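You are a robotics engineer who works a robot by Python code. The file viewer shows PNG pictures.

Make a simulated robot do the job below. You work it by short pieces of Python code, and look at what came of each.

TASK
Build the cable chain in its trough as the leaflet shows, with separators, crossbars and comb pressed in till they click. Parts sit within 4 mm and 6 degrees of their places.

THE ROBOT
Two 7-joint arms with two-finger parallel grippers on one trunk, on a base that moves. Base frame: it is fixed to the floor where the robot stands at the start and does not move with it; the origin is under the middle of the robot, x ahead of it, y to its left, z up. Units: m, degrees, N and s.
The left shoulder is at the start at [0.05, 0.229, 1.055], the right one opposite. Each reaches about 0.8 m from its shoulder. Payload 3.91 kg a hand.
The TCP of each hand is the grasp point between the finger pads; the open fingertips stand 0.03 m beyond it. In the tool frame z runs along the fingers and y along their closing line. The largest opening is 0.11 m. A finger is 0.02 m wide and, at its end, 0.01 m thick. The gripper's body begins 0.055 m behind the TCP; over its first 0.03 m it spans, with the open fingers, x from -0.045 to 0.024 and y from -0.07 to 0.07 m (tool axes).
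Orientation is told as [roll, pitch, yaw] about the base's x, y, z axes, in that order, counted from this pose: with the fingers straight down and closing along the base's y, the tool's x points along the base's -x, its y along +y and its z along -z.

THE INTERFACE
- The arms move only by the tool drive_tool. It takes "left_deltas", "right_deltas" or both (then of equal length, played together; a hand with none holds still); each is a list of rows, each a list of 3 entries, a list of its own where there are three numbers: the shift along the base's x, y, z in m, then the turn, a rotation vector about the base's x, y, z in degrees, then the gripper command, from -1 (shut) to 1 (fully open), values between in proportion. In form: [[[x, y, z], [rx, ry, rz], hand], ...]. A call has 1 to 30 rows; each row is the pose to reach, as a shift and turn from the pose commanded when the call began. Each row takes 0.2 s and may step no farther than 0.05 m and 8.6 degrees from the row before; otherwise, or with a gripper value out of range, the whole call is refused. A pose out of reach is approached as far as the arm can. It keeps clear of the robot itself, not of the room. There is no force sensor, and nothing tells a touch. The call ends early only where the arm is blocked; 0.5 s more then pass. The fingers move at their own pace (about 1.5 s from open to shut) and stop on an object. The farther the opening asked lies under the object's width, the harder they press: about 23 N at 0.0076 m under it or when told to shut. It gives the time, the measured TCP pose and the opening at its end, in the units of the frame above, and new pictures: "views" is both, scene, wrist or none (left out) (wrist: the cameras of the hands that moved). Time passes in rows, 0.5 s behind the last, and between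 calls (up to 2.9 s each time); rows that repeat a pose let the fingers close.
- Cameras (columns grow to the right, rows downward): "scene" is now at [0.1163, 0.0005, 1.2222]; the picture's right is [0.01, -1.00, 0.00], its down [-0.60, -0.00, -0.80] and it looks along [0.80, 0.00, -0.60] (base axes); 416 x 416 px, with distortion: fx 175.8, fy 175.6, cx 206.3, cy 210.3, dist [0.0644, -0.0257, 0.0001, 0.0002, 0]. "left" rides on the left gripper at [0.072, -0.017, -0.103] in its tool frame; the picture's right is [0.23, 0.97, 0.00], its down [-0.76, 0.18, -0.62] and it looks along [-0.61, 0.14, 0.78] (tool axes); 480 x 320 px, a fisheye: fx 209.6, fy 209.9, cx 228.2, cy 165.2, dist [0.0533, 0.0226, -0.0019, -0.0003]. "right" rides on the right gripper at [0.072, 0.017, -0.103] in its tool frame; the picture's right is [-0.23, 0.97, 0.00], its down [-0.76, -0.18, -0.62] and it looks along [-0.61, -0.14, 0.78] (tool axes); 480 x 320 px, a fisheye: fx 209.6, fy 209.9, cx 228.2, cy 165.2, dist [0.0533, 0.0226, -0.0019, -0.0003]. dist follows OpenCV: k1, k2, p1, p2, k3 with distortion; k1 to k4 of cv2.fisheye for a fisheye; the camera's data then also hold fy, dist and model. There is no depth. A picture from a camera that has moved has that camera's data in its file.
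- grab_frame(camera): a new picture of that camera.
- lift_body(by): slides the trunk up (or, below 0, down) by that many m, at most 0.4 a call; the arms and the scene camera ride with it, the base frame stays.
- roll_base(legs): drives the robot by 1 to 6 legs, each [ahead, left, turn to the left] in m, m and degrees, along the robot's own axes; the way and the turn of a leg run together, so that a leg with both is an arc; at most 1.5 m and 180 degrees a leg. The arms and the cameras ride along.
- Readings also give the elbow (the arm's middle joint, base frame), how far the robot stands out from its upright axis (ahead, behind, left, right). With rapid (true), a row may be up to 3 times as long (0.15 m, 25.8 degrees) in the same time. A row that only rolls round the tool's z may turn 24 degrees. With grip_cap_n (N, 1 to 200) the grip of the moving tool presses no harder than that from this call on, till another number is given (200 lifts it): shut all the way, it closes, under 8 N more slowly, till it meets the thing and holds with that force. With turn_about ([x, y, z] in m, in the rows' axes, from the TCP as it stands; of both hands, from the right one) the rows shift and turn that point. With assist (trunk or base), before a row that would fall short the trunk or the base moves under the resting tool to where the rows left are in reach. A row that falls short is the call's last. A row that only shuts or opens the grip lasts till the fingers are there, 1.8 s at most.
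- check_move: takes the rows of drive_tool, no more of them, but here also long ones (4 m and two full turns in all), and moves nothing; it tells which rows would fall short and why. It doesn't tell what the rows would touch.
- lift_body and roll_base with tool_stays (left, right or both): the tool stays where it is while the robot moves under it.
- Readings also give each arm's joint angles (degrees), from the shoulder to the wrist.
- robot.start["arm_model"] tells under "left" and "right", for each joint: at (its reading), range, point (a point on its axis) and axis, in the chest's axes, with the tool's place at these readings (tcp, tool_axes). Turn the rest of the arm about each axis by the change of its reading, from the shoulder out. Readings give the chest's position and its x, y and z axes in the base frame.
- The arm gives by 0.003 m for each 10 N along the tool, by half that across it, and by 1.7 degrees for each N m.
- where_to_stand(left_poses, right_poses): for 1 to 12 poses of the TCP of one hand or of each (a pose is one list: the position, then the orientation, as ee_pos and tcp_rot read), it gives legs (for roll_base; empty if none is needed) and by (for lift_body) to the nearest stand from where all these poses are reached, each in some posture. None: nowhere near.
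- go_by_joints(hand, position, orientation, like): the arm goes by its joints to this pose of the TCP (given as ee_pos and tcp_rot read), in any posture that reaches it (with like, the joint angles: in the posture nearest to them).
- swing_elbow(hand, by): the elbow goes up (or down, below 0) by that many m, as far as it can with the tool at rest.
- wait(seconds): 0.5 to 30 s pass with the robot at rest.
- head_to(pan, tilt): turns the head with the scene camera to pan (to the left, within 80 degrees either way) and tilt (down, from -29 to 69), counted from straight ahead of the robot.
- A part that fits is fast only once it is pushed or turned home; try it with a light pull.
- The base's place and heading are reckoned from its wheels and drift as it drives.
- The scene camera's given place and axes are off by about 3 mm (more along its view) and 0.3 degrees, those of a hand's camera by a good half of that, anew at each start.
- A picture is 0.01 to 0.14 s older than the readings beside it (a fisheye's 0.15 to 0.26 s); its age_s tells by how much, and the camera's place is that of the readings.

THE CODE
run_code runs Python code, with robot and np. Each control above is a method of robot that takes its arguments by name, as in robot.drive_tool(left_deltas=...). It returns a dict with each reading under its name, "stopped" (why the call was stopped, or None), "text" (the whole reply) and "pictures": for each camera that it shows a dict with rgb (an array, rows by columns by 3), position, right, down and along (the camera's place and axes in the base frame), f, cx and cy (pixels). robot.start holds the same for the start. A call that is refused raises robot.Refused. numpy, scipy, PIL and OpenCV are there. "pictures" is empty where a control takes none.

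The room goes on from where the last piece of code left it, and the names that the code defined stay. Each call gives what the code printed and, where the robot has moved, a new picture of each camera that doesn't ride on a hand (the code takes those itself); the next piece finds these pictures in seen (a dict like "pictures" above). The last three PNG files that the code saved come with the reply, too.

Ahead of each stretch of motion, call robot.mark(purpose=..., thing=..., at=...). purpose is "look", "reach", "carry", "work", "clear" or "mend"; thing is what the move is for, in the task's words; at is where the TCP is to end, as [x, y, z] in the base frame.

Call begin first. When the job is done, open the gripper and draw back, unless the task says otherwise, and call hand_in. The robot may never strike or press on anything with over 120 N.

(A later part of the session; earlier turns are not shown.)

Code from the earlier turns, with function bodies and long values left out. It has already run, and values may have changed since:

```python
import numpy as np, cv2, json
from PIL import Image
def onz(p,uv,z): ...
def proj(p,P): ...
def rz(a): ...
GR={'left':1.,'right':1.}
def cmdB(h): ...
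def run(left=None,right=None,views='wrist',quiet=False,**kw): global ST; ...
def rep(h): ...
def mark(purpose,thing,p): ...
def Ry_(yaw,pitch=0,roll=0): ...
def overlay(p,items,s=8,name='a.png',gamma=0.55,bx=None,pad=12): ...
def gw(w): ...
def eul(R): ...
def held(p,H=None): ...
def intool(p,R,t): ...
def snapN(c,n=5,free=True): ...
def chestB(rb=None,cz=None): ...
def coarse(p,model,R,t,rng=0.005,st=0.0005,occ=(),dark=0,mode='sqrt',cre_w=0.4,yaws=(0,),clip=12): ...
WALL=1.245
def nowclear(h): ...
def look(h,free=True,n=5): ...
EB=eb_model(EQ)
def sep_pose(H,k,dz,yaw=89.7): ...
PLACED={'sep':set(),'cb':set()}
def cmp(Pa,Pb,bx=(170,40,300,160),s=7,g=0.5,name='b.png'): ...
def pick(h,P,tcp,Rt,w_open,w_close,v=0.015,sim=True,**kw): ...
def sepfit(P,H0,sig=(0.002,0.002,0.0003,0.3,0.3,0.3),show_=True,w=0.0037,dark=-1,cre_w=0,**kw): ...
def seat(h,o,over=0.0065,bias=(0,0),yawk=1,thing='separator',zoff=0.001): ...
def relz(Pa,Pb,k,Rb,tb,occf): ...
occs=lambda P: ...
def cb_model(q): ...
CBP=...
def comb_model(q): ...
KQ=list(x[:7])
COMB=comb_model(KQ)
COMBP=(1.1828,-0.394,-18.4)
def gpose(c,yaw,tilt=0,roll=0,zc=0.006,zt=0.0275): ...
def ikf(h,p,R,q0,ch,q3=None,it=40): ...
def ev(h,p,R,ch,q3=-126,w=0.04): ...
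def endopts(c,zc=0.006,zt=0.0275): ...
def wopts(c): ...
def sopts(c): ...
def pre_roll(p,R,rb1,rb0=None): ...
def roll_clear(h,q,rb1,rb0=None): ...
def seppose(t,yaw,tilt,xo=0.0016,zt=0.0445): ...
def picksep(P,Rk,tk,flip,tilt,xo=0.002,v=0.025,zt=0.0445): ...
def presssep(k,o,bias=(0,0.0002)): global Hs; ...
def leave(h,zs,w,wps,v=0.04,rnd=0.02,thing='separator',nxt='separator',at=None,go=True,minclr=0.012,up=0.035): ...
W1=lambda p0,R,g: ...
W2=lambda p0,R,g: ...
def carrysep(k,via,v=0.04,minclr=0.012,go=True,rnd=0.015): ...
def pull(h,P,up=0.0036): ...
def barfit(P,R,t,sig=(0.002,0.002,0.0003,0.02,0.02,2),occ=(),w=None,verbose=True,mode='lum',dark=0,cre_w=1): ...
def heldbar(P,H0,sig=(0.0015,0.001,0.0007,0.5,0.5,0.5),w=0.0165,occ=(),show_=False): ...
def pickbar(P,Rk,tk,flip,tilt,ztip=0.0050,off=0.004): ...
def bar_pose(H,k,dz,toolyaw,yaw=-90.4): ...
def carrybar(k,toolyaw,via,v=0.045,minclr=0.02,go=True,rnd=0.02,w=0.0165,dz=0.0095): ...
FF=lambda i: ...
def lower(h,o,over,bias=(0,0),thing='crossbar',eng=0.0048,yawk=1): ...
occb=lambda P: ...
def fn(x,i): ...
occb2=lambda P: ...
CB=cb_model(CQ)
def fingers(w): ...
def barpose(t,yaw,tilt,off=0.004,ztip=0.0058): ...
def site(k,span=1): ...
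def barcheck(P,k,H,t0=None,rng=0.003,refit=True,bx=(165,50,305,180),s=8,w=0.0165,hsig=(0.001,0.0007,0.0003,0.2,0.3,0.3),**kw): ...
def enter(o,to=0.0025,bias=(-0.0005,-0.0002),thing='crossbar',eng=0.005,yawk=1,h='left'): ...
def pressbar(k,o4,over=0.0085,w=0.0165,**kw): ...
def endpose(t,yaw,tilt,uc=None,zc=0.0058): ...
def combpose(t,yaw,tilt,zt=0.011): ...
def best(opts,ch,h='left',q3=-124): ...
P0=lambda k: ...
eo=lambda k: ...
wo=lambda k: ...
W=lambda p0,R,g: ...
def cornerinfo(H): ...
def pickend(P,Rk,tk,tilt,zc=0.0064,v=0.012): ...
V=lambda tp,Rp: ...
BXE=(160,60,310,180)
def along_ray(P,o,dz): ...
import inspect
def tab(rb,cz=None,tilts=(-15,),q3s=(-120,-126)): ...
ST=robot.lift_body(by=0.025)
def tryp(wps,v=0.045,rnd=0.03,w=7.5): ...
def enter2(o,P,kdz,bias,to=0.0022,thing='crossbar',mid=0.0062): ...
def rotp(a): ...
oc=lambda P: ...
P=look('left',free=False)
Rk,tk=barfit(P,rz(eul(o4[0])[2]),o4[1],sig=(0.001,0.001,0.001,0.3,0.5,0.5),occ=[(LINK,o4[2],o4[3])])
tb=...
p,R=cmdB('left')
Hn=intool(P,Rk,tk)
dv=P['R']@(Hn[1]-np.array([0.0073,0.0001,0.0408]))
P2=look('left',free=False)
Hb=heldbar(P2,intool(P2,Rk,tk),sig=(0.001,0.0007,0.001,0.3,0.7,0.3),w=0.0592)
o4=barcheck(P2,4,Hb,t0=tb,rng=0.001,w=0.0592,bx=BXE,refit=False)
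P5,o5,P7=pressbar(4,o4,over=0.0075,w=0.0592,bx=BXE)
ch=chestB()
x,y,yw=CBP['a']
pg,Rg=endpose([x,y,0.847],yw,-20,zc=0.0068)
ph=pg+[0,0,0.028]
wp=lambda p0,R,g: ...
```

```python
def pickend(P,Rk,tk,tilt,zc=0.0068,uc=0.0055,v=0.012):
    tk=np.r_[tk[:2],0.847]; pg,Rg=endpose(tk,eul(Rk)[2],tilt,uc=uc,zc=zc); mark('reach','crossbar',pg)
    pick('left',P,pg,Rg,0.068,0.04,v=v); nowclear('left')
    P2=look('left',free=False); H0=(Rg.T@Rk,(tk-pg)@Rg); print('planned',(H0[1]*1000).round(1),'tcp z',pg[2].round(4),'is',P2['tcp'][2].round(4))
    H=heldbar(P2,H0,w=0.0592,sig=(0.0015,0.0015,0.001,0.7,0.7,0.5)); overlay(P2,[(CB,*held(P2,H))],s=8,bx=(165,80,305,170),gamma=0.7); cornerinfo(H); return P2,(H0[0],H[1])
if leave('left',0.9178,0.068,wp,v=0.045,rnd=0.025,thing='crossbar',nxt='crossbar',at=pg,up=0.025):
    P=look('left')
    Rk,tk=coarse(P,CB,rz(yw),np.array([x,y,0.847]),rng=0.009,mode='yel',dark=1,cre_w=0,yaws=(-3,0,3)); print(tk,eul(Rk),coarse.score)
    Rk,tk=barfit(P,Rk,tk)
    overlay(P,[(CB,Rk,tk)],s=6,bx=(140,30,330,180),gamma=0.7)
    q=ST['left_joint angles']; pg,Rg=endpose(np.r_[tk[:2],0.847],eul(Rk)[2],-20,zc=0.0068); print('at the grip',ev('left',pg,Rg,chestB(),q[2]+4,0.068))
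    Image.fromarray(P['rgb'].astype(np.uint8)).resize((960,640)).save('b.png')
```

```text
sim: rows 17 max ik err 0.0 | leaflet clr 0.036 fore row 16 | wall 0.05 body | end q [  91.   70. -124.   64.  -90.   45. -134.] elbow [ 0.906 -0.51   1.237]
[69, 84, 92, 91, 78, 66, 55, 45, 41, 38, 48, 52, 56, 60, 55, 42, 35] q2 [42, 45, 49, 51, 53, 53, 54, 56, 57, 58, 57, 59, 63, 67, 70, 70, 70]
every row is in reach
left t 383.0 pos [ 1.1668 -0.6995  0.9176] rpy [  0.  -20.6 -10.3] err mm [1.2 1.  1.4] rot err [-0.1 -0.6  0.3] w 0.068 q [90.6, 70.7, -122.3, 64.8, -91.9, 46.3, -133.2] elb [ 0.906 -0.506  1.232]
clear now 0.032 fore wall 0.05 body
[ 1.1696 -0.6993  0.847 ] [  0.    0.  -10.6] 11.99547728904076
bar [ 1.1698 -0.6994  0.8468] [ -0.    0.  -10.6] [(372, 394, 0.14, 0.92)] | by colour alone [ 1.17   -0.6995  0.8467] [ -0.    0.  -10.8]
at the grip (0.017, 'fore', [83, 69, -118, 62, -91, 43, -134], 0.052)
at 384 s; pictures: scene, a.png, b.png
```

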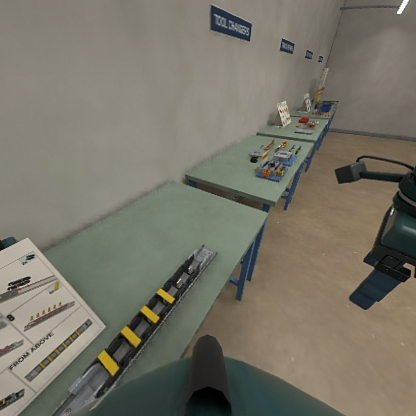

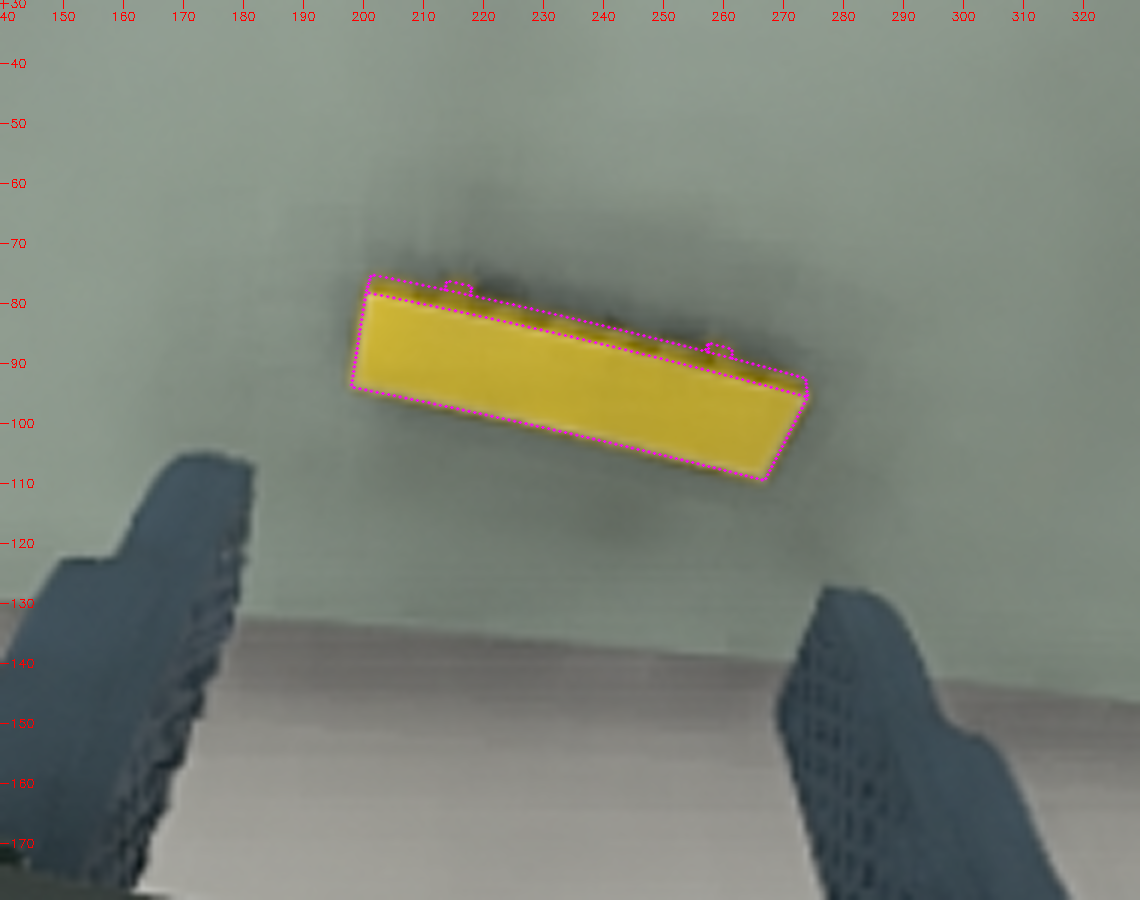

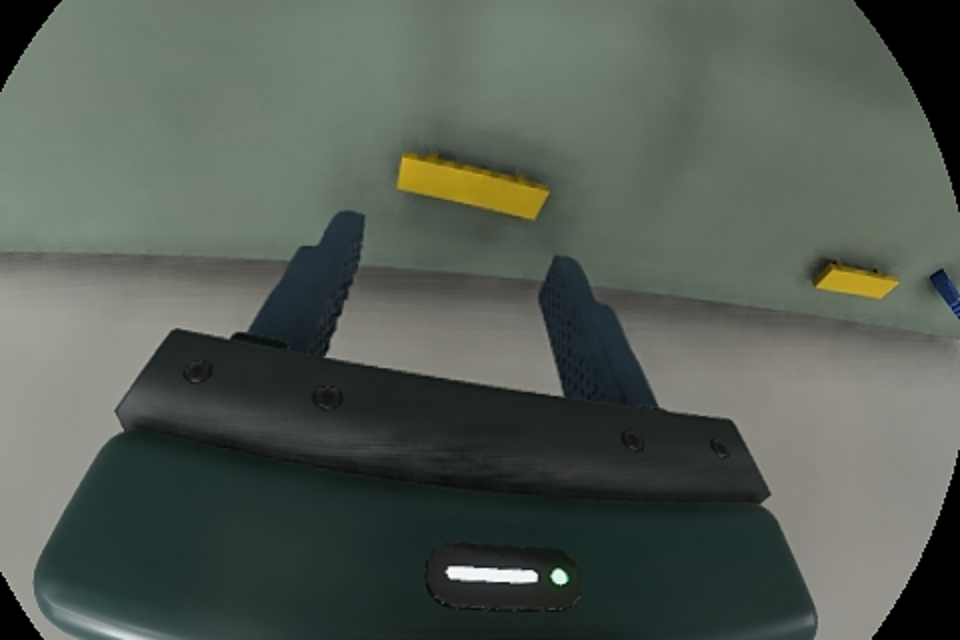

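```python
Pa_=P
print('wall',[onz(P,uv,0.847).round(3) for uv in((100,129.5),(230,136),(350,150))])
Rc,tc=coarse(P,CB,rz(1.4),np.array([1.1946,-0.4855,0.847]),rng=0.009,mode='yel',dark=1,cre_w=0,yaws=(-3,0,3)); Rc,tc=barfit(P,Rc,tc)
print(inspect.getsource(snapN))
P2,Hb=pickend(P,Rk,tk,-20)
```

```text
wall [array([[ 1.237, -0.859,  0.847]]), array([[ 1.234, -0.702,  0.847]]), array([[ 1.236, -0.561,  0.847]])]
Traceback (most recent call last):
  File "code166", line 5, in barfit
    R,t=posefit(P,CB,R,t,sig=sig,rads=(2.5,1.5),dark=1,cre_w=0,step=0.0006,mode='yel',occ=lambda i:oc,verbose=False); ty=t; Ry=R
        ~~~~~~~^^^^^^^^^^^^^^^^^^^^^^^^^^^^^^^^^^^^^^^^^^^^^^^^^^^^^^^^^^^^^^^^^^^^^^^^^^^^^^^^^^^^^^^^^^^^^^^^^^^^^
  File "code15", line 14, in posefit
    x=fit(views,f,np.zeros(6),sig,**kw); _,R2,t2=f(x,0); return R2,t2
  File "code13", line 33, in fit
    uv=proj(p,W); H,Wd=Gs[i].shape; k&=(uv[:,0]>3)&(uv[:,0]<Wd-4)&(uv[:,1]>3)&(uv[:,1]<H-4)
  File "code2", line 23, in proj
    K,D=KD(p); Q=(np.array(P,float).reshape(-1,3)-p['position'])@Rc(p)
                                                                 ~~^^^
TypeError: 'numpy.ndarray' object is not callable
at 384 s; pictures: none, as the robot has not moved
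```

```python
import linecache
src=''.join(linecache.getlines('code2')); i=src.find('def Rc'); print(src[i:i+200] if i>=0 else src[:1500])
def Rc(p): return np.c_[p['right'],p['down'],p['along']]
print(proj(P,tk+[0,0,0.009]))
R_c,t_c=coarse(P,CB,rz(1.4),np.array([1.1946,-0.4855,0.847]),rng=0.009,mode='yel',dark=1,cre_w=0,yaws=(-3,0,3)); R_c,t_c=barfit(P,R_c,t_c)
print(WALL)
```

```text
    if p['model']=='fisheye'
[[235.6904  94.2151]]
bar [ 1.1912 -0.4758  0.8466] [-0.   0.   1.4] [(420, 435, 0.09, 0.95)] | by colour alone [ 1.1914 -0.4751  0.8467] [-0.  0.  1.]
1.245
at 384 s; pictures: none, as the robot has not moved
```

```python
def Rc(p):
    M=np.array([p['right'],p['down'],p['along']]).T
    u,s,vt=np.linalg.svd(M); return u@vt
WALL=1.236; CBP['c']=(1.192,-0.479,1.4)
P2,Hb=pickend(P,Rk,tk,-20)
```

```text
sim: rows 4 max ik err 0.0 | leaflet clr 0.019 fore row 3 | wall 0.041 body | end q [  86.   69. -123.   63.  -90.   42. -134.] elbow [ 0.906 -0.515  1.222]
left t 385.4 pos [ 1.1632 -0.6962  0.887 ] rpy [ -0.  -20.4 -10.3] err mm [ 1.   1.5 -0.5] rot err [-0.1 -0.4  0.3] w 0.0571 q [86.0, 69.1, -122.5, 63.2, -91.0, 42.0, -132.3] elb [ 0.907 -0.515  1.222]
clear now 0.018 fore wall 0.045 body
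planned [ 7.2 -0.2 41.3] tcp z 0.8882 is 0.8876
bar [ 1.1708 -0.699   0.8467] [  0.2  -1.  -10.5] [(355, 381, 0.25, 0.8)] | by colour alone [ 1.171  -0.6989  0.8465] [  0.1  -0.3 -10.4]
in tool mm [ 6.13 -0.13 41.37] rot [-0.08 -0.53  0.19]
finger corner in the bar frame: u -6.4 z 6.6 mm; tip edge reaches shoulder height at u 3.0
at 386 s; pictures: scene, a.png
```

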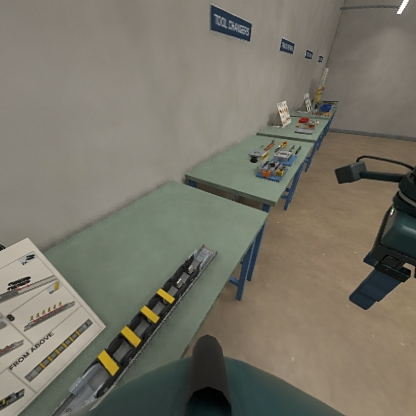

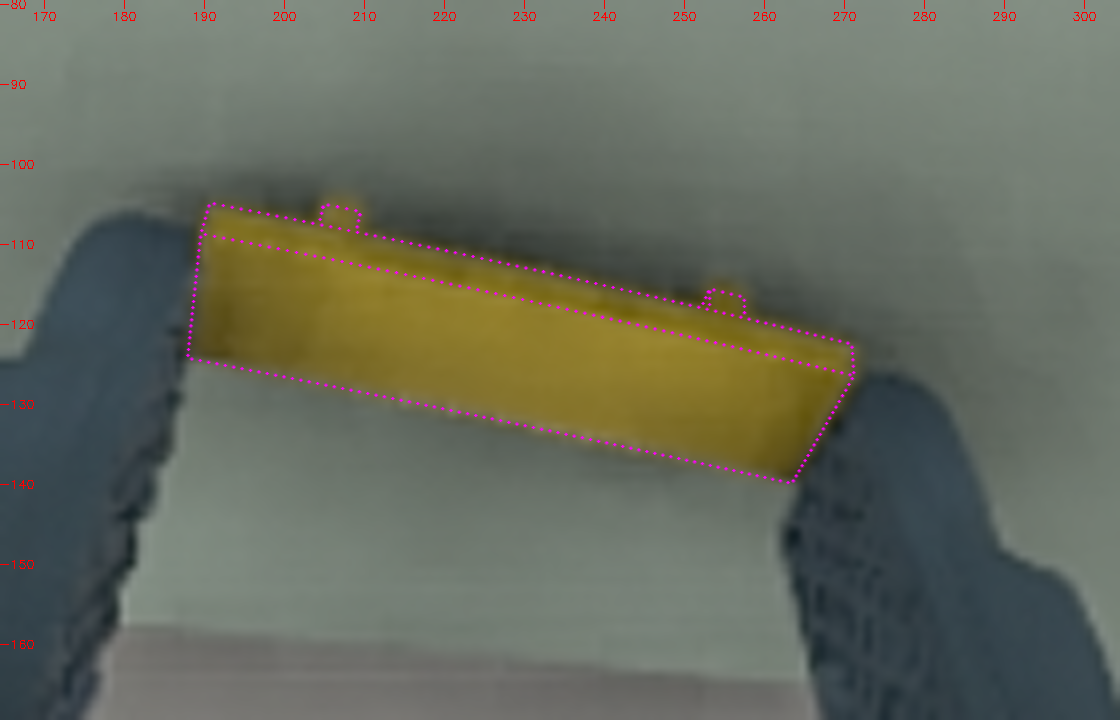

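```python
p,R=cmdB('left'); zpick=0.847-(P2['R']@Hb[1])[2]; print(zpick)
res=carrybar(5,-90,lambda tp,Rp:[(p+[0,-0.005,0.04],R),([1.10,-0.86,0.99],Ry_(-24,-20)),([0.92,-0.95,0.985],Ry_(-58,-20)),([0.75,-0.965,0.972],Ry_(-86,-20))],minclr=0.015,w=0.0592,dz=0.008,rnd=0.025)
if isinstance(res[0],dict):
    P3,o=res; print('kinematic dz',(P3['tcp'][2]-zpick-0.0293)*1000); nowclear('left')
```

```text
0.8879104342655816
[ 0.6952 -0.9571  0.9255] [  0.0006 -20.0002 -90.4002]
sim: rows 17 max ik err 0.0 | leaflet clr 0.025 fore row 0 | wall 0.044 body | end q [  91.   35. -119.  114. -120.   52. -122.] elbow [ 0.882 -0.698  1.237]
[25, 38, 44, 49, 54, 52, 41, 35, 39, 49, 61, 73, 83, 83, 80, 68, 61] held 0.152
[[0.767, -0.963, 0.973], [0.726, -0.961, 0.962], [0.696, -0.957, 0.94], [0.695, -0.957, 0.926]]
every row is in reach
left t 389.7 pos [ 0.6941 -0.9562  0.9257] rpy [  0.1 -20.5 -90.2] err mm [-1.1  0.9  0.2] rot err [-0.5 -0.1  0.2] w 0.0571 q [92.6, 34.4, -119.8, 114.2, -119.9, 51.1, -121.0] elb [ 0.879 -0.699  1.241]
bar [ 0.6949 -0.9652  0.8853] [  0.2  -0.6 -90.3] [(356, 376, 0.19, 0.89)] | by colour alone [ 0.6946 -0.9654  0.8851] [  0.1  -0.5 -90.3]
in tool mm [ 6.35  0.22 41.12] rot [-0.05 -0.19  0.12]
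site [ 0.6949 -0.9648  0.8502] [ -0.02   0.04 -90.22] [(1948, 2299, 0.35, 0.68)]
fit (used, of, median px, good share) [(1415, 1548, 0.25, 0.8)]
link [ 0.6944 -0.9646  0.85  ] [ -0.48   0.08 -90.58] 
bar [ 0.6949 -0.9652  0.8853] [  0.2  -0.6 -90.3] tcp [ 0.6946 -0.9568  0.9261] bar-seat mm [ 0.21 -0.48 10.29]
kinematic dz 8.848195202240888
clear now 0.066 elbow wall 0.285 elbow
at 390 s; pictures: scene, a.png
```

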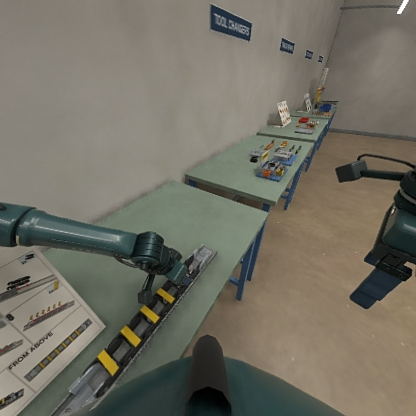

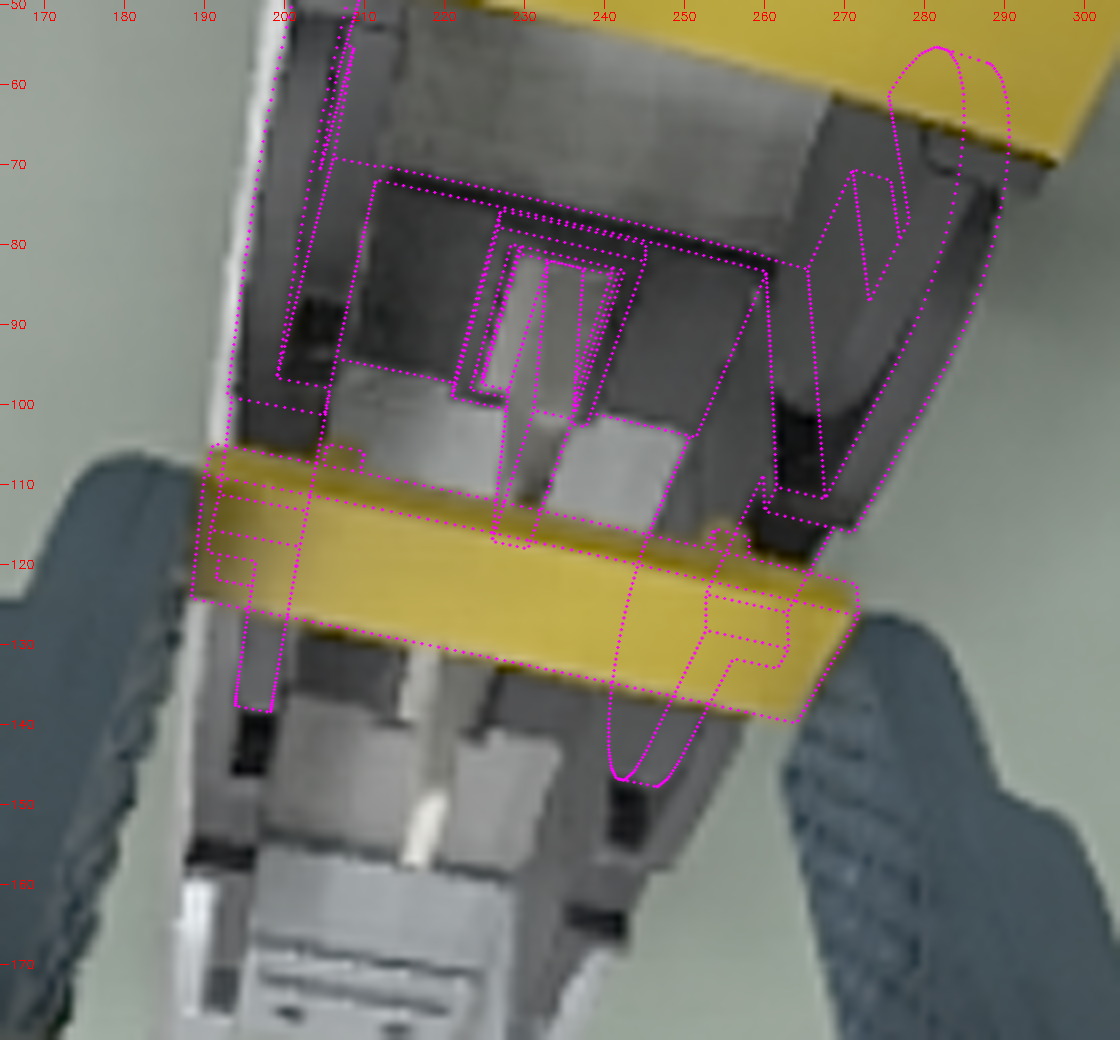

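```python
P4=enter(o,to=0.0026,bias=(0.0002,-0.0006),eng=0.0055)
o4=barcheck(P4,5,Hb,t0=o[3],rng=0.001,w=0.0592,bx=BXE)
```

```text
left t 391.5 pos [ 0.6948 -0.9571  0.9187] rpy [  0.1 -20.5 -90.1] err mm [-0.2  0.   0.7] rot err [-0.5 -0.1  0.6] w 0.0571 q [91.4, 34.1, -120.1, 113.4, -121.2, 50.5, -120.6] elb [ 0.881 -0.697  1.238]
force about 0 N
bar [ 0.6951 -0.966   0.8772] [  0.2  -0.6 -90.3] [(349, 376, 0.19, 0.88)] | by colour alone [ 0.6948 -0.9663  0.877 ] [  0.1  -0.5 -90.2]
in tool mm [ 6.35  0.25 41.06] rot [-0.1  -0.16  0.14]
site [ 0.6949 -0.9651  0.8508] [ -0.01   0.01 -90.29] [(2077, 2490, 0.32, 0.66)]
fit (used, of, median px, good share) [(1366, 1531, 0.29, 0.74)]
link [ 0.6944 -0.9647  0.8509] [ -0.33   0.08 -90.74] 
bar [ 0.6951 -0.966   0.8772] [  0.2  -0.6 -90.3] tcp [ 0.6949 -0.9576  0.9179] bar-seat mm [ 0.51 -1.14  1.26]
at 392 s; pictures: scene, a.png
```

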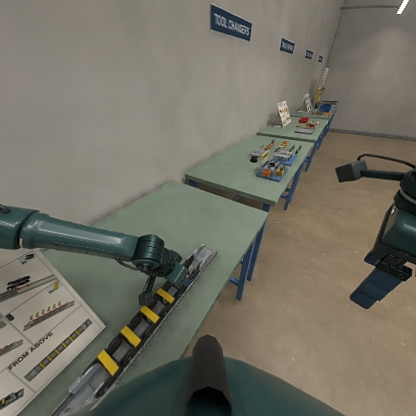

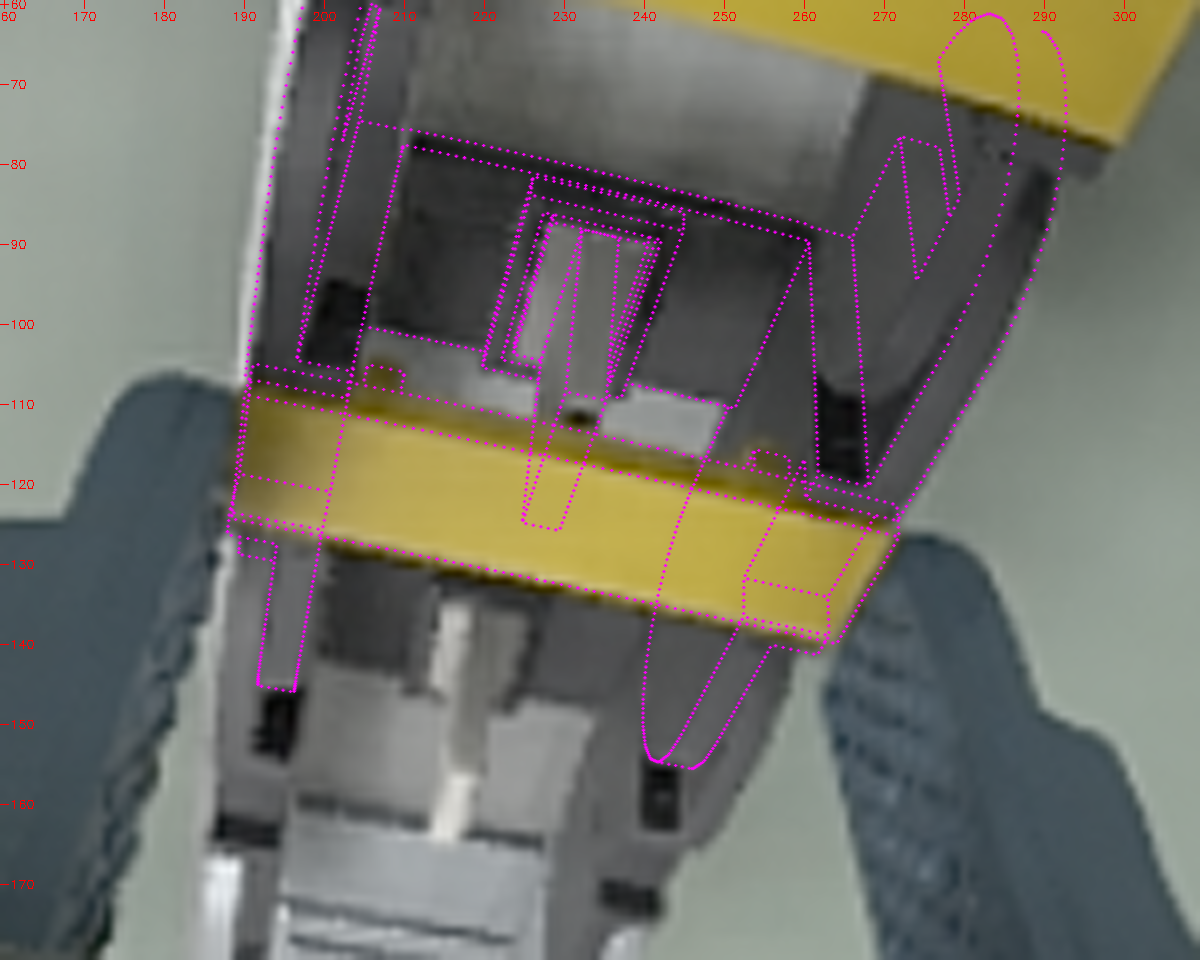

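```python
P5,o5,P7=pressbar(5,o4,over=0.0095,w=0.0592,bx=BXE)
if P7 is not None: rep('left')
```

```text
left t 393.4 pos [ 0.6957 -0.9557  0.9179] rpy [  0.2 -21.1 -90.3] err mm [ 0.7  1.4 10.1] rot err [-1.1 -0.2  0.4] w 0.0571 q [90.9, 34.2, -120.1, 113.3, -122.4, 50.2, -120.2] elb [ 0.885 -0.699  1.235]
force 33
bar [ 0.6959 -0.9658  0.8772] [  0.4  -1.1 -90.3] [(356, 376, 0.19, 0.88)] | by colour alone [ 0.6956 -0.9663  0.8768] [  0.1  -1.1 -90.3]
in tool mm [ 6.39  0.25 40.83] rot [-0.16 -0.03  0.11]
site [ 0.6955 -0.9643  0.8521] [ -0.02   0.01 -90.31] [(2060, 2497, 0.34, 0.66)]
fit (used, of, median px, good share) [(1420, 1564, 0.27, 0.77)]
link [ 0.6951 -0.9641  0.8519] [ -0.41   0.08 -90.72] 
bar [ 0.6959 -0.9658  0.8772] [  0.4  -1.1 -90.3] tcp [ 0.6956 -0.9571  0.9176] bar-seat mm [ 0.64 -1.53  0.23]
left t 394.4 pos [ 0.6961 -0.9573  0.9209] rpy [  0.1 -20.5 -90.2] err mm [ 1.1 -0.2 -0.7] rot err [-0.5 -0.1  0.5] w 0.0571 q [91.6, 34.3, -119.8, 113.5, -120.8, 50.8, -121.0] elb [ 0.882 -0.699  1.238]
tool rose 3.0 | moved against the tool (mm): [(5, array([ 0. , -0.2, -0.1])), (4, array([-0. , -0.3, -1. ])), (6, array([-0.2, -1.1, -1.5]))]
left t 394.9 pos [ 0.696  -0.9574  0.9209] rpy [  0.1 -20.5 -90.2] err mm [ 1.  -0.3 -0.7] rot err [-0.5 -0.1  0.5] w 0.0571 q [91.6, 34.2, -119.8, 113.5, -120.8, 50.8, -121.0] elb [ 0.882 -0.699  1.238]
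at 395 s; pictures: scene, a.png, b.png
```

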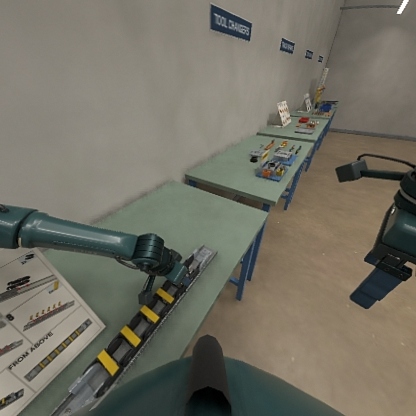

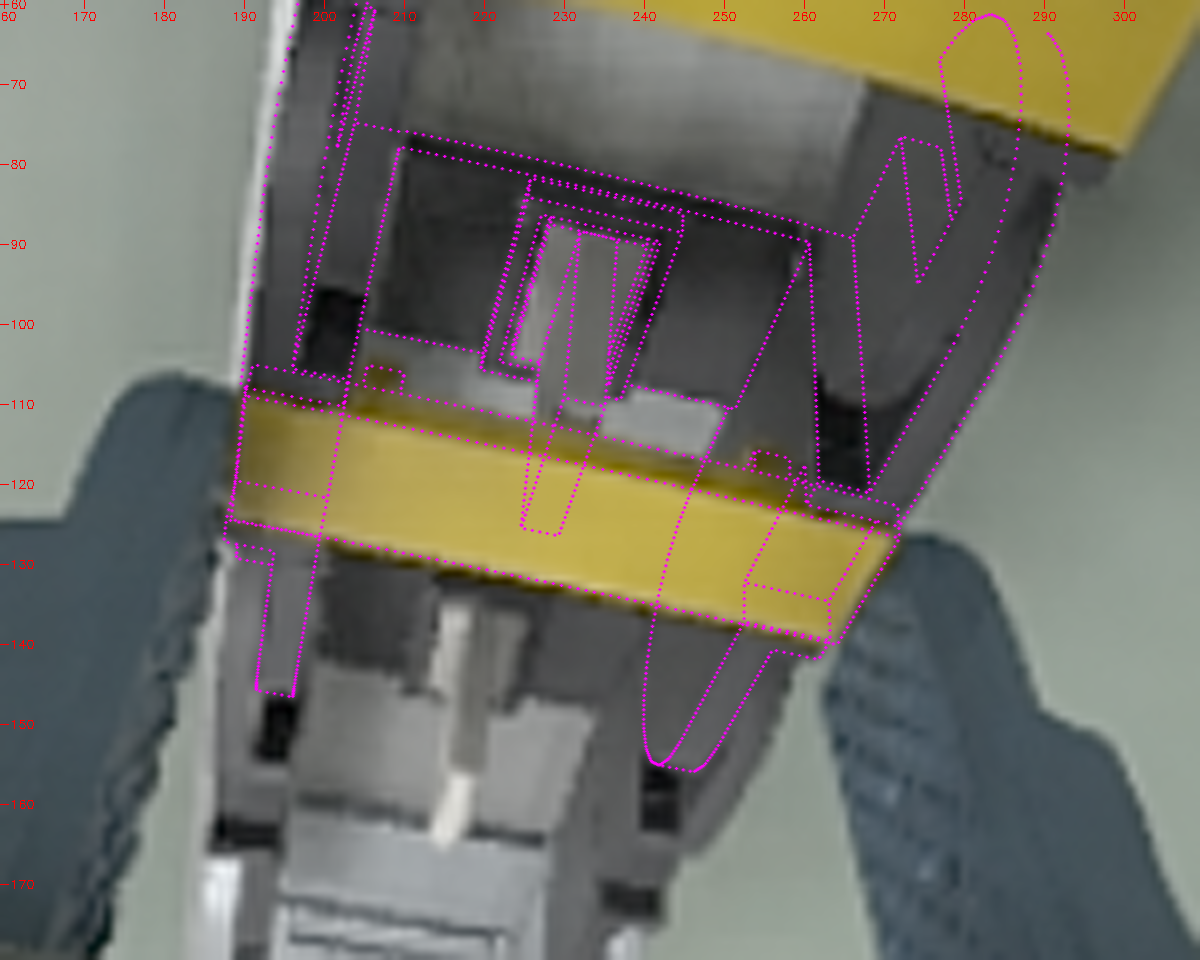

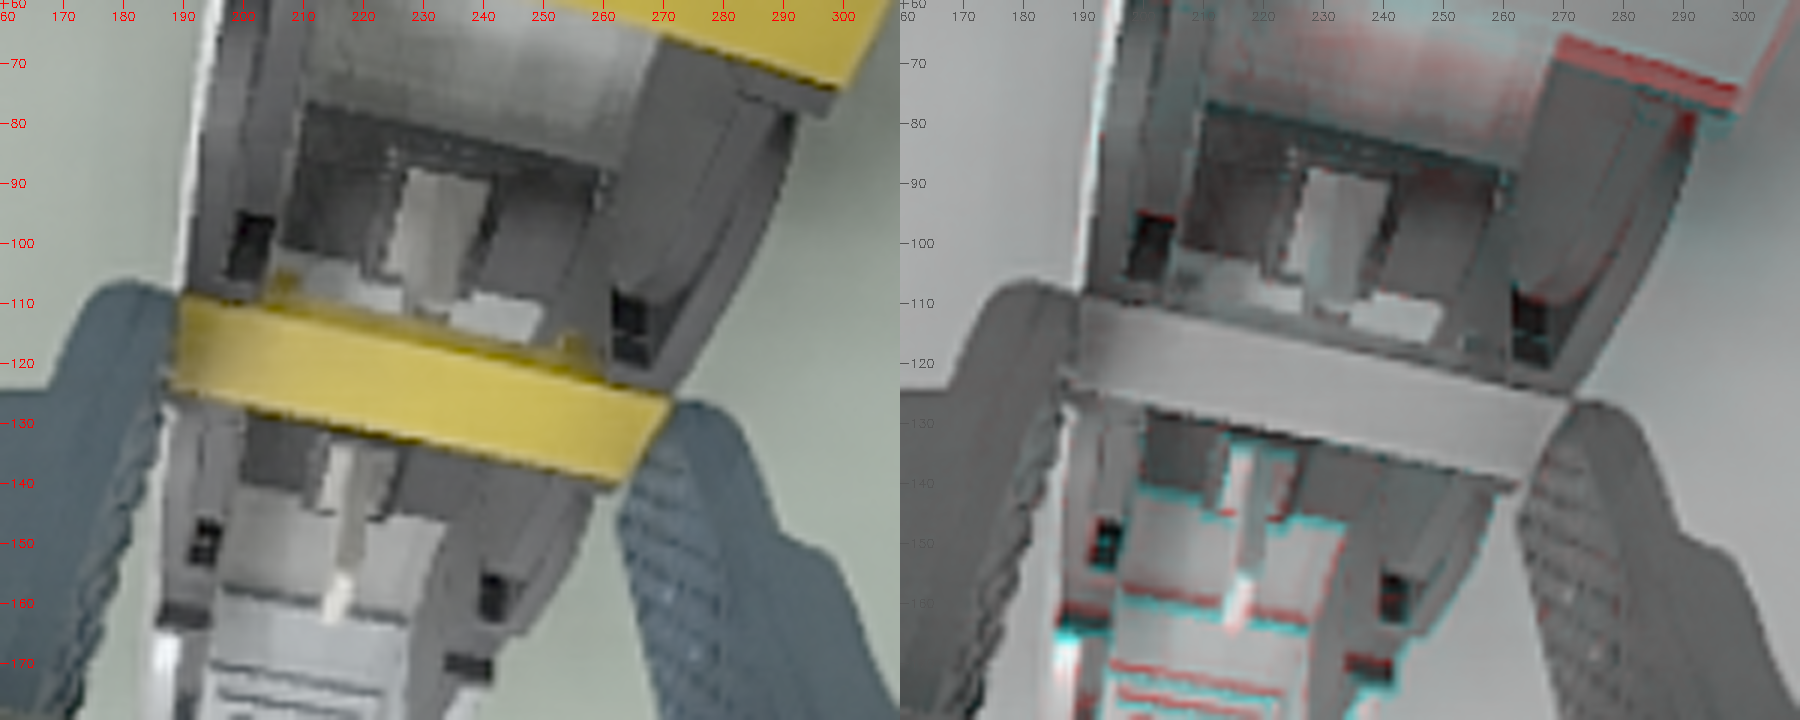

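```python
PLACED['cb'].add(5)
def bb(M):
    for m in M:
        V=np.array(m['V']) if 'V' in m else None
        print(V.min(0).round(4),V.max(0).round(4)) if V is not None else print(m.keys())
print(EB[0].keys()); print('EB'); bb(EB); print('COMB'); bb(COMB); print(KQ); print('fingers'); bb(fingers(0.034))
ch=chestB()
t=[COMBP[0]-0.002,COMBP[1]+0.005,0.847]
for yw_,tls in((-18.4,(-12,-16,-20)),(161.6,(20,25,30,35))):
    for tl in tls:
        pg,Rg=combpose(t,yw_,tl,zt=0.013); print(yw_,tl,ev('left',pg,Rg,ch,-122,0.045))
        for ty in(90,-90):
            pg,Rg=combpose([0.6945,-1.111,0.854],ty,tl,zt=0.013); print('     place',ty,ev('left',pg,Rg,ch,-115,0.045))
Hx=(Ry_(0,-20).T,np.array([0.007,0,0.0412]))
for ty in(90,-90):
    tp,Rp=bar_pose(Hx,6,0,ty); print(6,ty,tp,ev('left',tp,Rp,ch,-115,0.06))
```

```text
dict_keys(['poly', 'ax', 'lo', 'hi', 'smooth'])
EB
dict_keys(['poly', 'ax', 'lo', 'hi', 'smooth'])
dict_keys(['poly', 'ax', 'lo', 'hi', 'smooth'])
dict_keys(['poly', 'ax', 'lo', 'hi', 'smooth'])
dict_keys(['poly', 'ax', 'lo', 'hi', 'smooth'])
dict_keys(['poly', 'ax', 'lo', 'hi', 'smooth'])
dict_keys(['poly', 'ax', 'lo', 'hi', 'smooth'])
dict_keys(['poly', 'ax', 'lo', 'hi', 'smooth'])
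dict_keys(['poly', 'ax', 'lo', 'hi', 'smooth'])
dict_keys(['poly', 'ax', 'lo', 'hi', 'smooth'])
COMB
dict_keys(['poly', 'ax', 'lo', 'hi', 'smooth'])
dict_keys(['poly', 'ax', 'lo', 'hi', 'smooth'])
dict_keys(['poly', 'ax', 'lo', 'hi', 'smooth'])
dict_keys(['poly', 'ax', 'lo', 'hi', 'smooth'])
dict_keys(['poly', 'ax', 'lo', 'hi', 'smooth'])
[np.float64(0.033973675983172795), np.float64(0.010081855247205705), np.float64(0.008620273155963894), np.float64(0.0227891468622637), np.float64(0.005729963796885874), np.float64(0.004788972814228587), np.float64(0.00966577731333325)]
fingers
dict_keys(['poly', 'ax', 'lo', 'hi', 'smooth'])
dict_keys(['poly', 'ax', 'lo', 'hi', 'smooth'])
dict_keys(['poly', 'ax', 'lo', 'hi', 'smooth'])
dict_keys(['poly', 'ax', 'lo', 'hi', 'smooth'])
-18.4 -12 (0.016, 'fore', [65, 86, -122, 35, -33, 48, 149], 0.017)
     place 90 None
     place -90 (0.106, 'elbow', [85, 8, -115, 67, -89, 54, -151], 0.374)
-18.4 -16 (0.015, 'fore', [68, 90, -122, 42, -35, 42, 150], 0.024)
     place 90 None
     place -90 (0.095, 'elbow', [85, 10, -115, 71, -95, 50, -147], 0.363)
-18.4 -20 (0.01, 'fore', [69, 93, -122, 48, -36, 36, 150], 0.032)
     place 90 None
     place -90 (0.085, 'elbow', [85, 13, -115, 76, -101, 47, -142], 0.354)
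161.6 20 (0.01, 'fore', [69, 93, -122, 48, -36, 36, -29], -0.004)
     place 90 (0.085, 'elbow', [85, 13, -115, 76, -101, 47, 37], 0.354)
     place -90 None
161.6 25 (0.004, 'fore', [68, 96, -122, 53, -33, 28, -32], 0.01)
     place 90 (0.074, 'elbow', [84, 15, -115, 80, -110, 43, 44], 0.344)
     place -90 None
161.6 30 (-0.005, 'fore', [66, 98, -122, 58, -23, 21, -41], 0.024)
     place 90 (0.063, 'elbow', [83, 18, -115, 84, -120, 40, 52], 0.335)
     place -90 None
161.6 35 (-0.014, 'fore', [62, 99, -122, 61, -1, 15, -61], 0.038)
     place 90 (0.052, 'elbow', [82, 20, -115, 87, -131, 38, 59], 0.328)
     place -90 None
6 90 [ 0.6946 -1.033   0.9177] (0.134, 'elbow', [85, 2, -115, 55, -72, 86, 16], 0.402)
6 -90 [ 0.6948 -1.018   0.9177] (0.061, 'elbow', [88, 26, -115, 99, -113, 50, -129], 0.306)
at 395 s; pictures: none, as the robot has not moved
```

```python
def bb(M):
    for m in M:
        pl=np.array(m['poly']); print(m['ax'],'poly',pl.min(0).round(4),pl.max(0).round(4),'lo/hi',round(m['lo'],4),round(m['hi'],4),len(pl))
print('EB'); bb(EB); print('COMB'); bb(COMB); print('fingers'); bb(fingers(0.034)); print([np.round(m['poly'],4).tolist() for m in fingers(0.034)[:2]])
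for tl in(-14,-18):
    pg,Rg=combpose(t,-18.4,tl,zt=0.013)
    for q3 in(-105,-122,-135,-145): print(tl,q3,ev('left',pg,Rg,ch,q3,0.045))
for rb in((0.382,-0.60,-56.8),(0.382,-0.55,-56.8),(0.382,-0.70,-56.8),(0.382,-0.73,-56.8),(0.385,-0.65,-70)):
    c2=chestB(rb); pg,Rg=combpose(t,-18.4,-15,zt=0.013); print(rb,ev('left',pg,Rg,c2,-122,0.045))
    for ty in(90,-90):
        pg,Rg=combpose([0.6945,-1.111,0.854],ty,-15,zt=0.013); print('     place',ty,ev('left',pg,Rg,c2,-110,0.045))
```

```text
EB
1 poly [-0.012  0.   ] [0.012 0.035] lo/hi 0.0205 0.0293 4
1 poly [-0.0474  0.    ] [-0.012  0.035] lo/hi 0.0252 0.0293 18
1 poly [0.0192 0.0032] [0.033  0.0063] lo/hi 0.0184 0.0199 4
1 poly [0.0314 0.0032] [0.033  0.0063] lo/hi -0.0184 0.0184 4
1 poly [-0.012  0.   ] [0.012 0.035] lo/hi -0.0293 -0.0205 4
1 poly [-0.0474  0.    ] [-0.012  0.035] lo/hi -0.0293 -0.0252 18
1 poly [0.0192 0.0032] [0.033  0.0063] lo/hi -0.0199 -0.0184 4
1 poly [0.0192 0.0032] [0.0208 0.0063] lo/hi -0.0184 0.0184 4
1 poly [-0.009  0.   ] [0.0556 0.0032] lo/hi -0.0199 0.0199 4
COMB
1 poly [-0.005  0.   ] [0.005  0.0086] lo/hi -0.017 0.017 4
1 poly [-0.0029  0.0086] [0.0029 0.0228] lo/hi -0.0169 -0.0121 4
1 poly [-0.0029  0.0086] [0.0029 0.0228] lo/hi -0.0072 -0.0024 4
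1 poly [-0.0029  0.0086] [0.0029 0.0228] lo/hi 0.0024 0.0072 4
1 poly [-0.0029  0.0086] [0.0029 0.0228] lo/hi 0.0121 0.0169 4
fingers
1 poly [-0.01   0.005] [0.0102 0.033 ] lo/hi 0.0165 0.026 4
1 poly [-0.01  -0.055] [0.0102 0.005 ] lo/hi 0.0165 0.0305 4
1 poly [-0.01   0.005] [0.0102 0.033 ] lo/hi -0.027 -0.0175 4
1 poly [-0.01  -0.055] [0.0102 0.005 ] lo/hi -0.0315 -0.0175 4
[[[-0.01, 0.005], [0.0102, 0.005], [0.0102, 0.033], [-0.01, 0.033]], [[-0.01, -0.055], [0.0102, -0.055], [0.0102, 0.005], [-0.01, 0.005]]]
-14 -105 (0.015, 'fore', [51, 88, -105, 39, -36, 45, 151], 0.021)
-14 -122 (0.016, 'fore', [67, 88, -122, 39, -34, 45, 150], 0.021)
-14 -135 (0.016, 'fore', [79, 88, -135, 39, -33, 45, 150], 0.021)
-14 -145 (0.017, 'fore', [87, 87, -145, 39, -31, 45, 149], 0.021)
-18 -105 (0.015, 'fore', [50, 91, -105, 45, -33, 39, 149], 0.028)
-18 -122 (0.013, 'fore', [69, 92, -122, 45, -36, 39, 150], 0.028)
-18 -135 (0.012, 'fore', [83, 92, -135, 45, -38, 39, 151], 0.028)
-18 -145 (-0.042, 'fore', [152, 113, -145, 45, -102, 62, 161], 0.028)
(0.382, -0.6, -56.8) (0.017, 'fore', [77, 90, -122, 49, -53, 42, 165], 0.023)
     place 90 None
     place -90 (0.119, 'elbow', [81, 1, -110, 51, -89, 54, -160], 0.408)
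(0.382, -0.55, -56.8) (0.019, 'fore', [81, 88, -122, 55, -63, 42, 177], 0.023)
     place 90 None
     place -90 None
(0.382, -0.7, -56.8) (0.006, 'fore', [48, 84, -122, 26, -7, 50, 134], 0.023)
     place 90 (0.168, 'elbow', [80, -2, -110, 42, -78, 84, 12], 0.428)
     place -90 (0.067, 'elbow', [83, 19, -110, 85, -105, 55, -140], 0.33)
(0.382, -0.73, -56.8) None
     place 90 (0.152, 'elbow', [82, 4, -110, 57, -80, 82, 19], 0.393)
     place -90 (0.06, 'elbow', [82, 24, -110, 93, -109, 56, -136], 0.314)
(0.385, -0.65, -70) (-0.033, 'fore', [125, 120, -122, 37, -93, 62, 152], 0.023)
     place 90 (0.162, 'elbow', [81, 9, -110, 45, -76, 83, 14], 0.414)
     place -90 (0.066, 'elbow', [83, 31, -110, 87, -105, 55, -136], 0.319)
at 395 s; pictures: none, as the robot has not moved
```

```python
x,y,yw=CBP['c']; pg,Rg=endpose([x,y,0.847],yw,-20,zc=0.0068,uc=0.005); ph=pg+[-0.003,0,0.028]
wp=lambda p0,R,g:[([0.76,-0.965,0.975],Ry_(-84,-20),g),([0.93,-0.94,0.99],Ry_(-54,-20),g),([1.10,-0.85,1.0],Ry_(-22,-20),g),([1.16,-0.68,1.0],Ry_(-6,-20),g),(ph+[-0.004,-0.02,0.04],Rg,g),(ph,Rg,g)]
ok=leave('left',0.9180,0.068,wp,v=0.047,rnd=0.025,thing='crossbar',nxt='crossbar',at=pg,up=0.025,minclr=0.022)
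if ok:
    P=look('left')
    Rk,tk=coarse(P,CB,rz(yw),np.array([x,y,0.847]),rng=0.009,mode='yel',dark=1,cre_w=0,yaws=(-3,0,3)); print(tk,eul(Rk),coarse.score)
    Rk,tk=barfit(P,Rk,tk)
    overlay(P,[(CB,Rk,tk)],s=6,bx=(140,30,330,180),gamma=0.7)
    q=ST['left_joint angles']; pg,Rg=endpose(np.r_[tk[:2],0.847],eul(Rk)[2],-20,zc=0.0068); print('at the grip',ev('left',pg,Rg,chestB(),q[2]+2,0.068))
    Image.fromarray(P['rgb'].astype(np.uint8)).resize((1440,960)).save('b.png')
```

```text
sim: rows 21 max ik err 0.0 | leaflet clr 0.022 fore row 20 | wall 0.03 body | end q [  94.   93. -126.   62.  -85.   44. -150.] elbow [ 0.861 -0.398  1.23 ]
[69, 81, 87, 87, 76, 64, 53, 43, 40, 36, 43, 42, 46, 59, 68, 60, 51, 42, 34, 24, 21] q2 [34, 38, 42, 46, 49, 51, 53, 55, 58, 59, 59, 63, 69, 74, 78, 83, 88, 92, 95, 94, 92]
every row is in reach
at 395 s; pictures: scene
```

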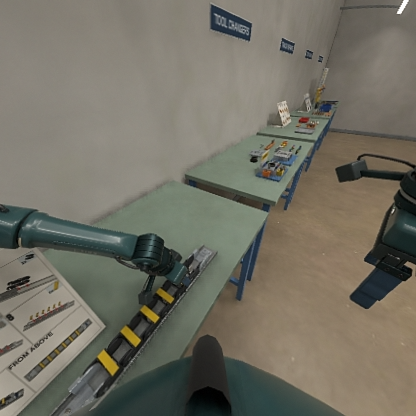

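```python
ok=leave('left',0.9180,0.068,wp,v=0.047,rnd=0.025,thing='crossbar',nxt='crossbar',at=pg,up=0.025,minclr=0.018)
if ok:
    P=look('left')
    Rk,tk=coarse(P,CB,rz(yw),np.array([x,y,0.847]),rng=0.009,mode='yel',dark=1,cre_w=0,yaws=(-3,0,3)); print(tk,eul(Rk),coarse.score)
    Rk,tk=barfit(P,Rk,tk)
    overlay(P,[(CB,Rk,tk)],s=6,bx=(140,30,330,180),gamma=0.7)
    q=ST['left_joint angles']; pg,Rg=endpose(np.r_[tk[:2],0.847],eul(Rk)[2],-20,zc=0.0068); print('at the grip',ev('left',pg,Rg,chestB(),q[2]+2,0.068))
    Image.fromarray(P['rgb'].astype(np.uint8)).resize((1440,960)).save('b.png')
```

```text
sim: rows 21 max ik err 0.0 | leaflet clr 0.022 fore row 20 | wall 0.03 body | end q [  94.   93. -126.   62.  -85.   44. -150.] elbow [ 0.861 -0.398  1.23 ]
[69, 81, 87, 87, 76, 64, 53, 43, 40, 36, 43, 42, 46, 59, 68, 60, 51, 42, 34, 24, 21] q2 [34, 38, 42, 46, 49, 51, 53, 55, 58, 59, 59, 63, 69, 74, 78, 83, 88, 92, 95, 94, 92]
every row is in reach
left t 400.2 pos [ 1.1824 -0.4786  0.9175] rpy [ -0.  -20.5   1.4] err mm [0.3 0.4 1.3] rot err [ 0.  -0.5  0. ] w 0.0678 q [91.8, 93.1, -123.1, 62.9, -86.5, 44.2, -148.7] elb [ 0.859 -0.394  1.229]
clear now 0.022 fore wall 0.031 body
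[ 1.191  -0.4795  0.847 ] [0.  0.  1.4] 11.971445205692541
bar [ 1.1917 -0.4797  0.8465] [-0.  -0.   1.3] [(382, 398, 0.16, 0.94)] | by colour alone [ 1.1918 -0.4797  0.8466] [-0.   0.   1.3]
at the grip (0.014, 'fore', [79, 87, -121, 56, -75, 37, -153], 0.027)
at 401 s; pictures: scene, a.png, b.png
```

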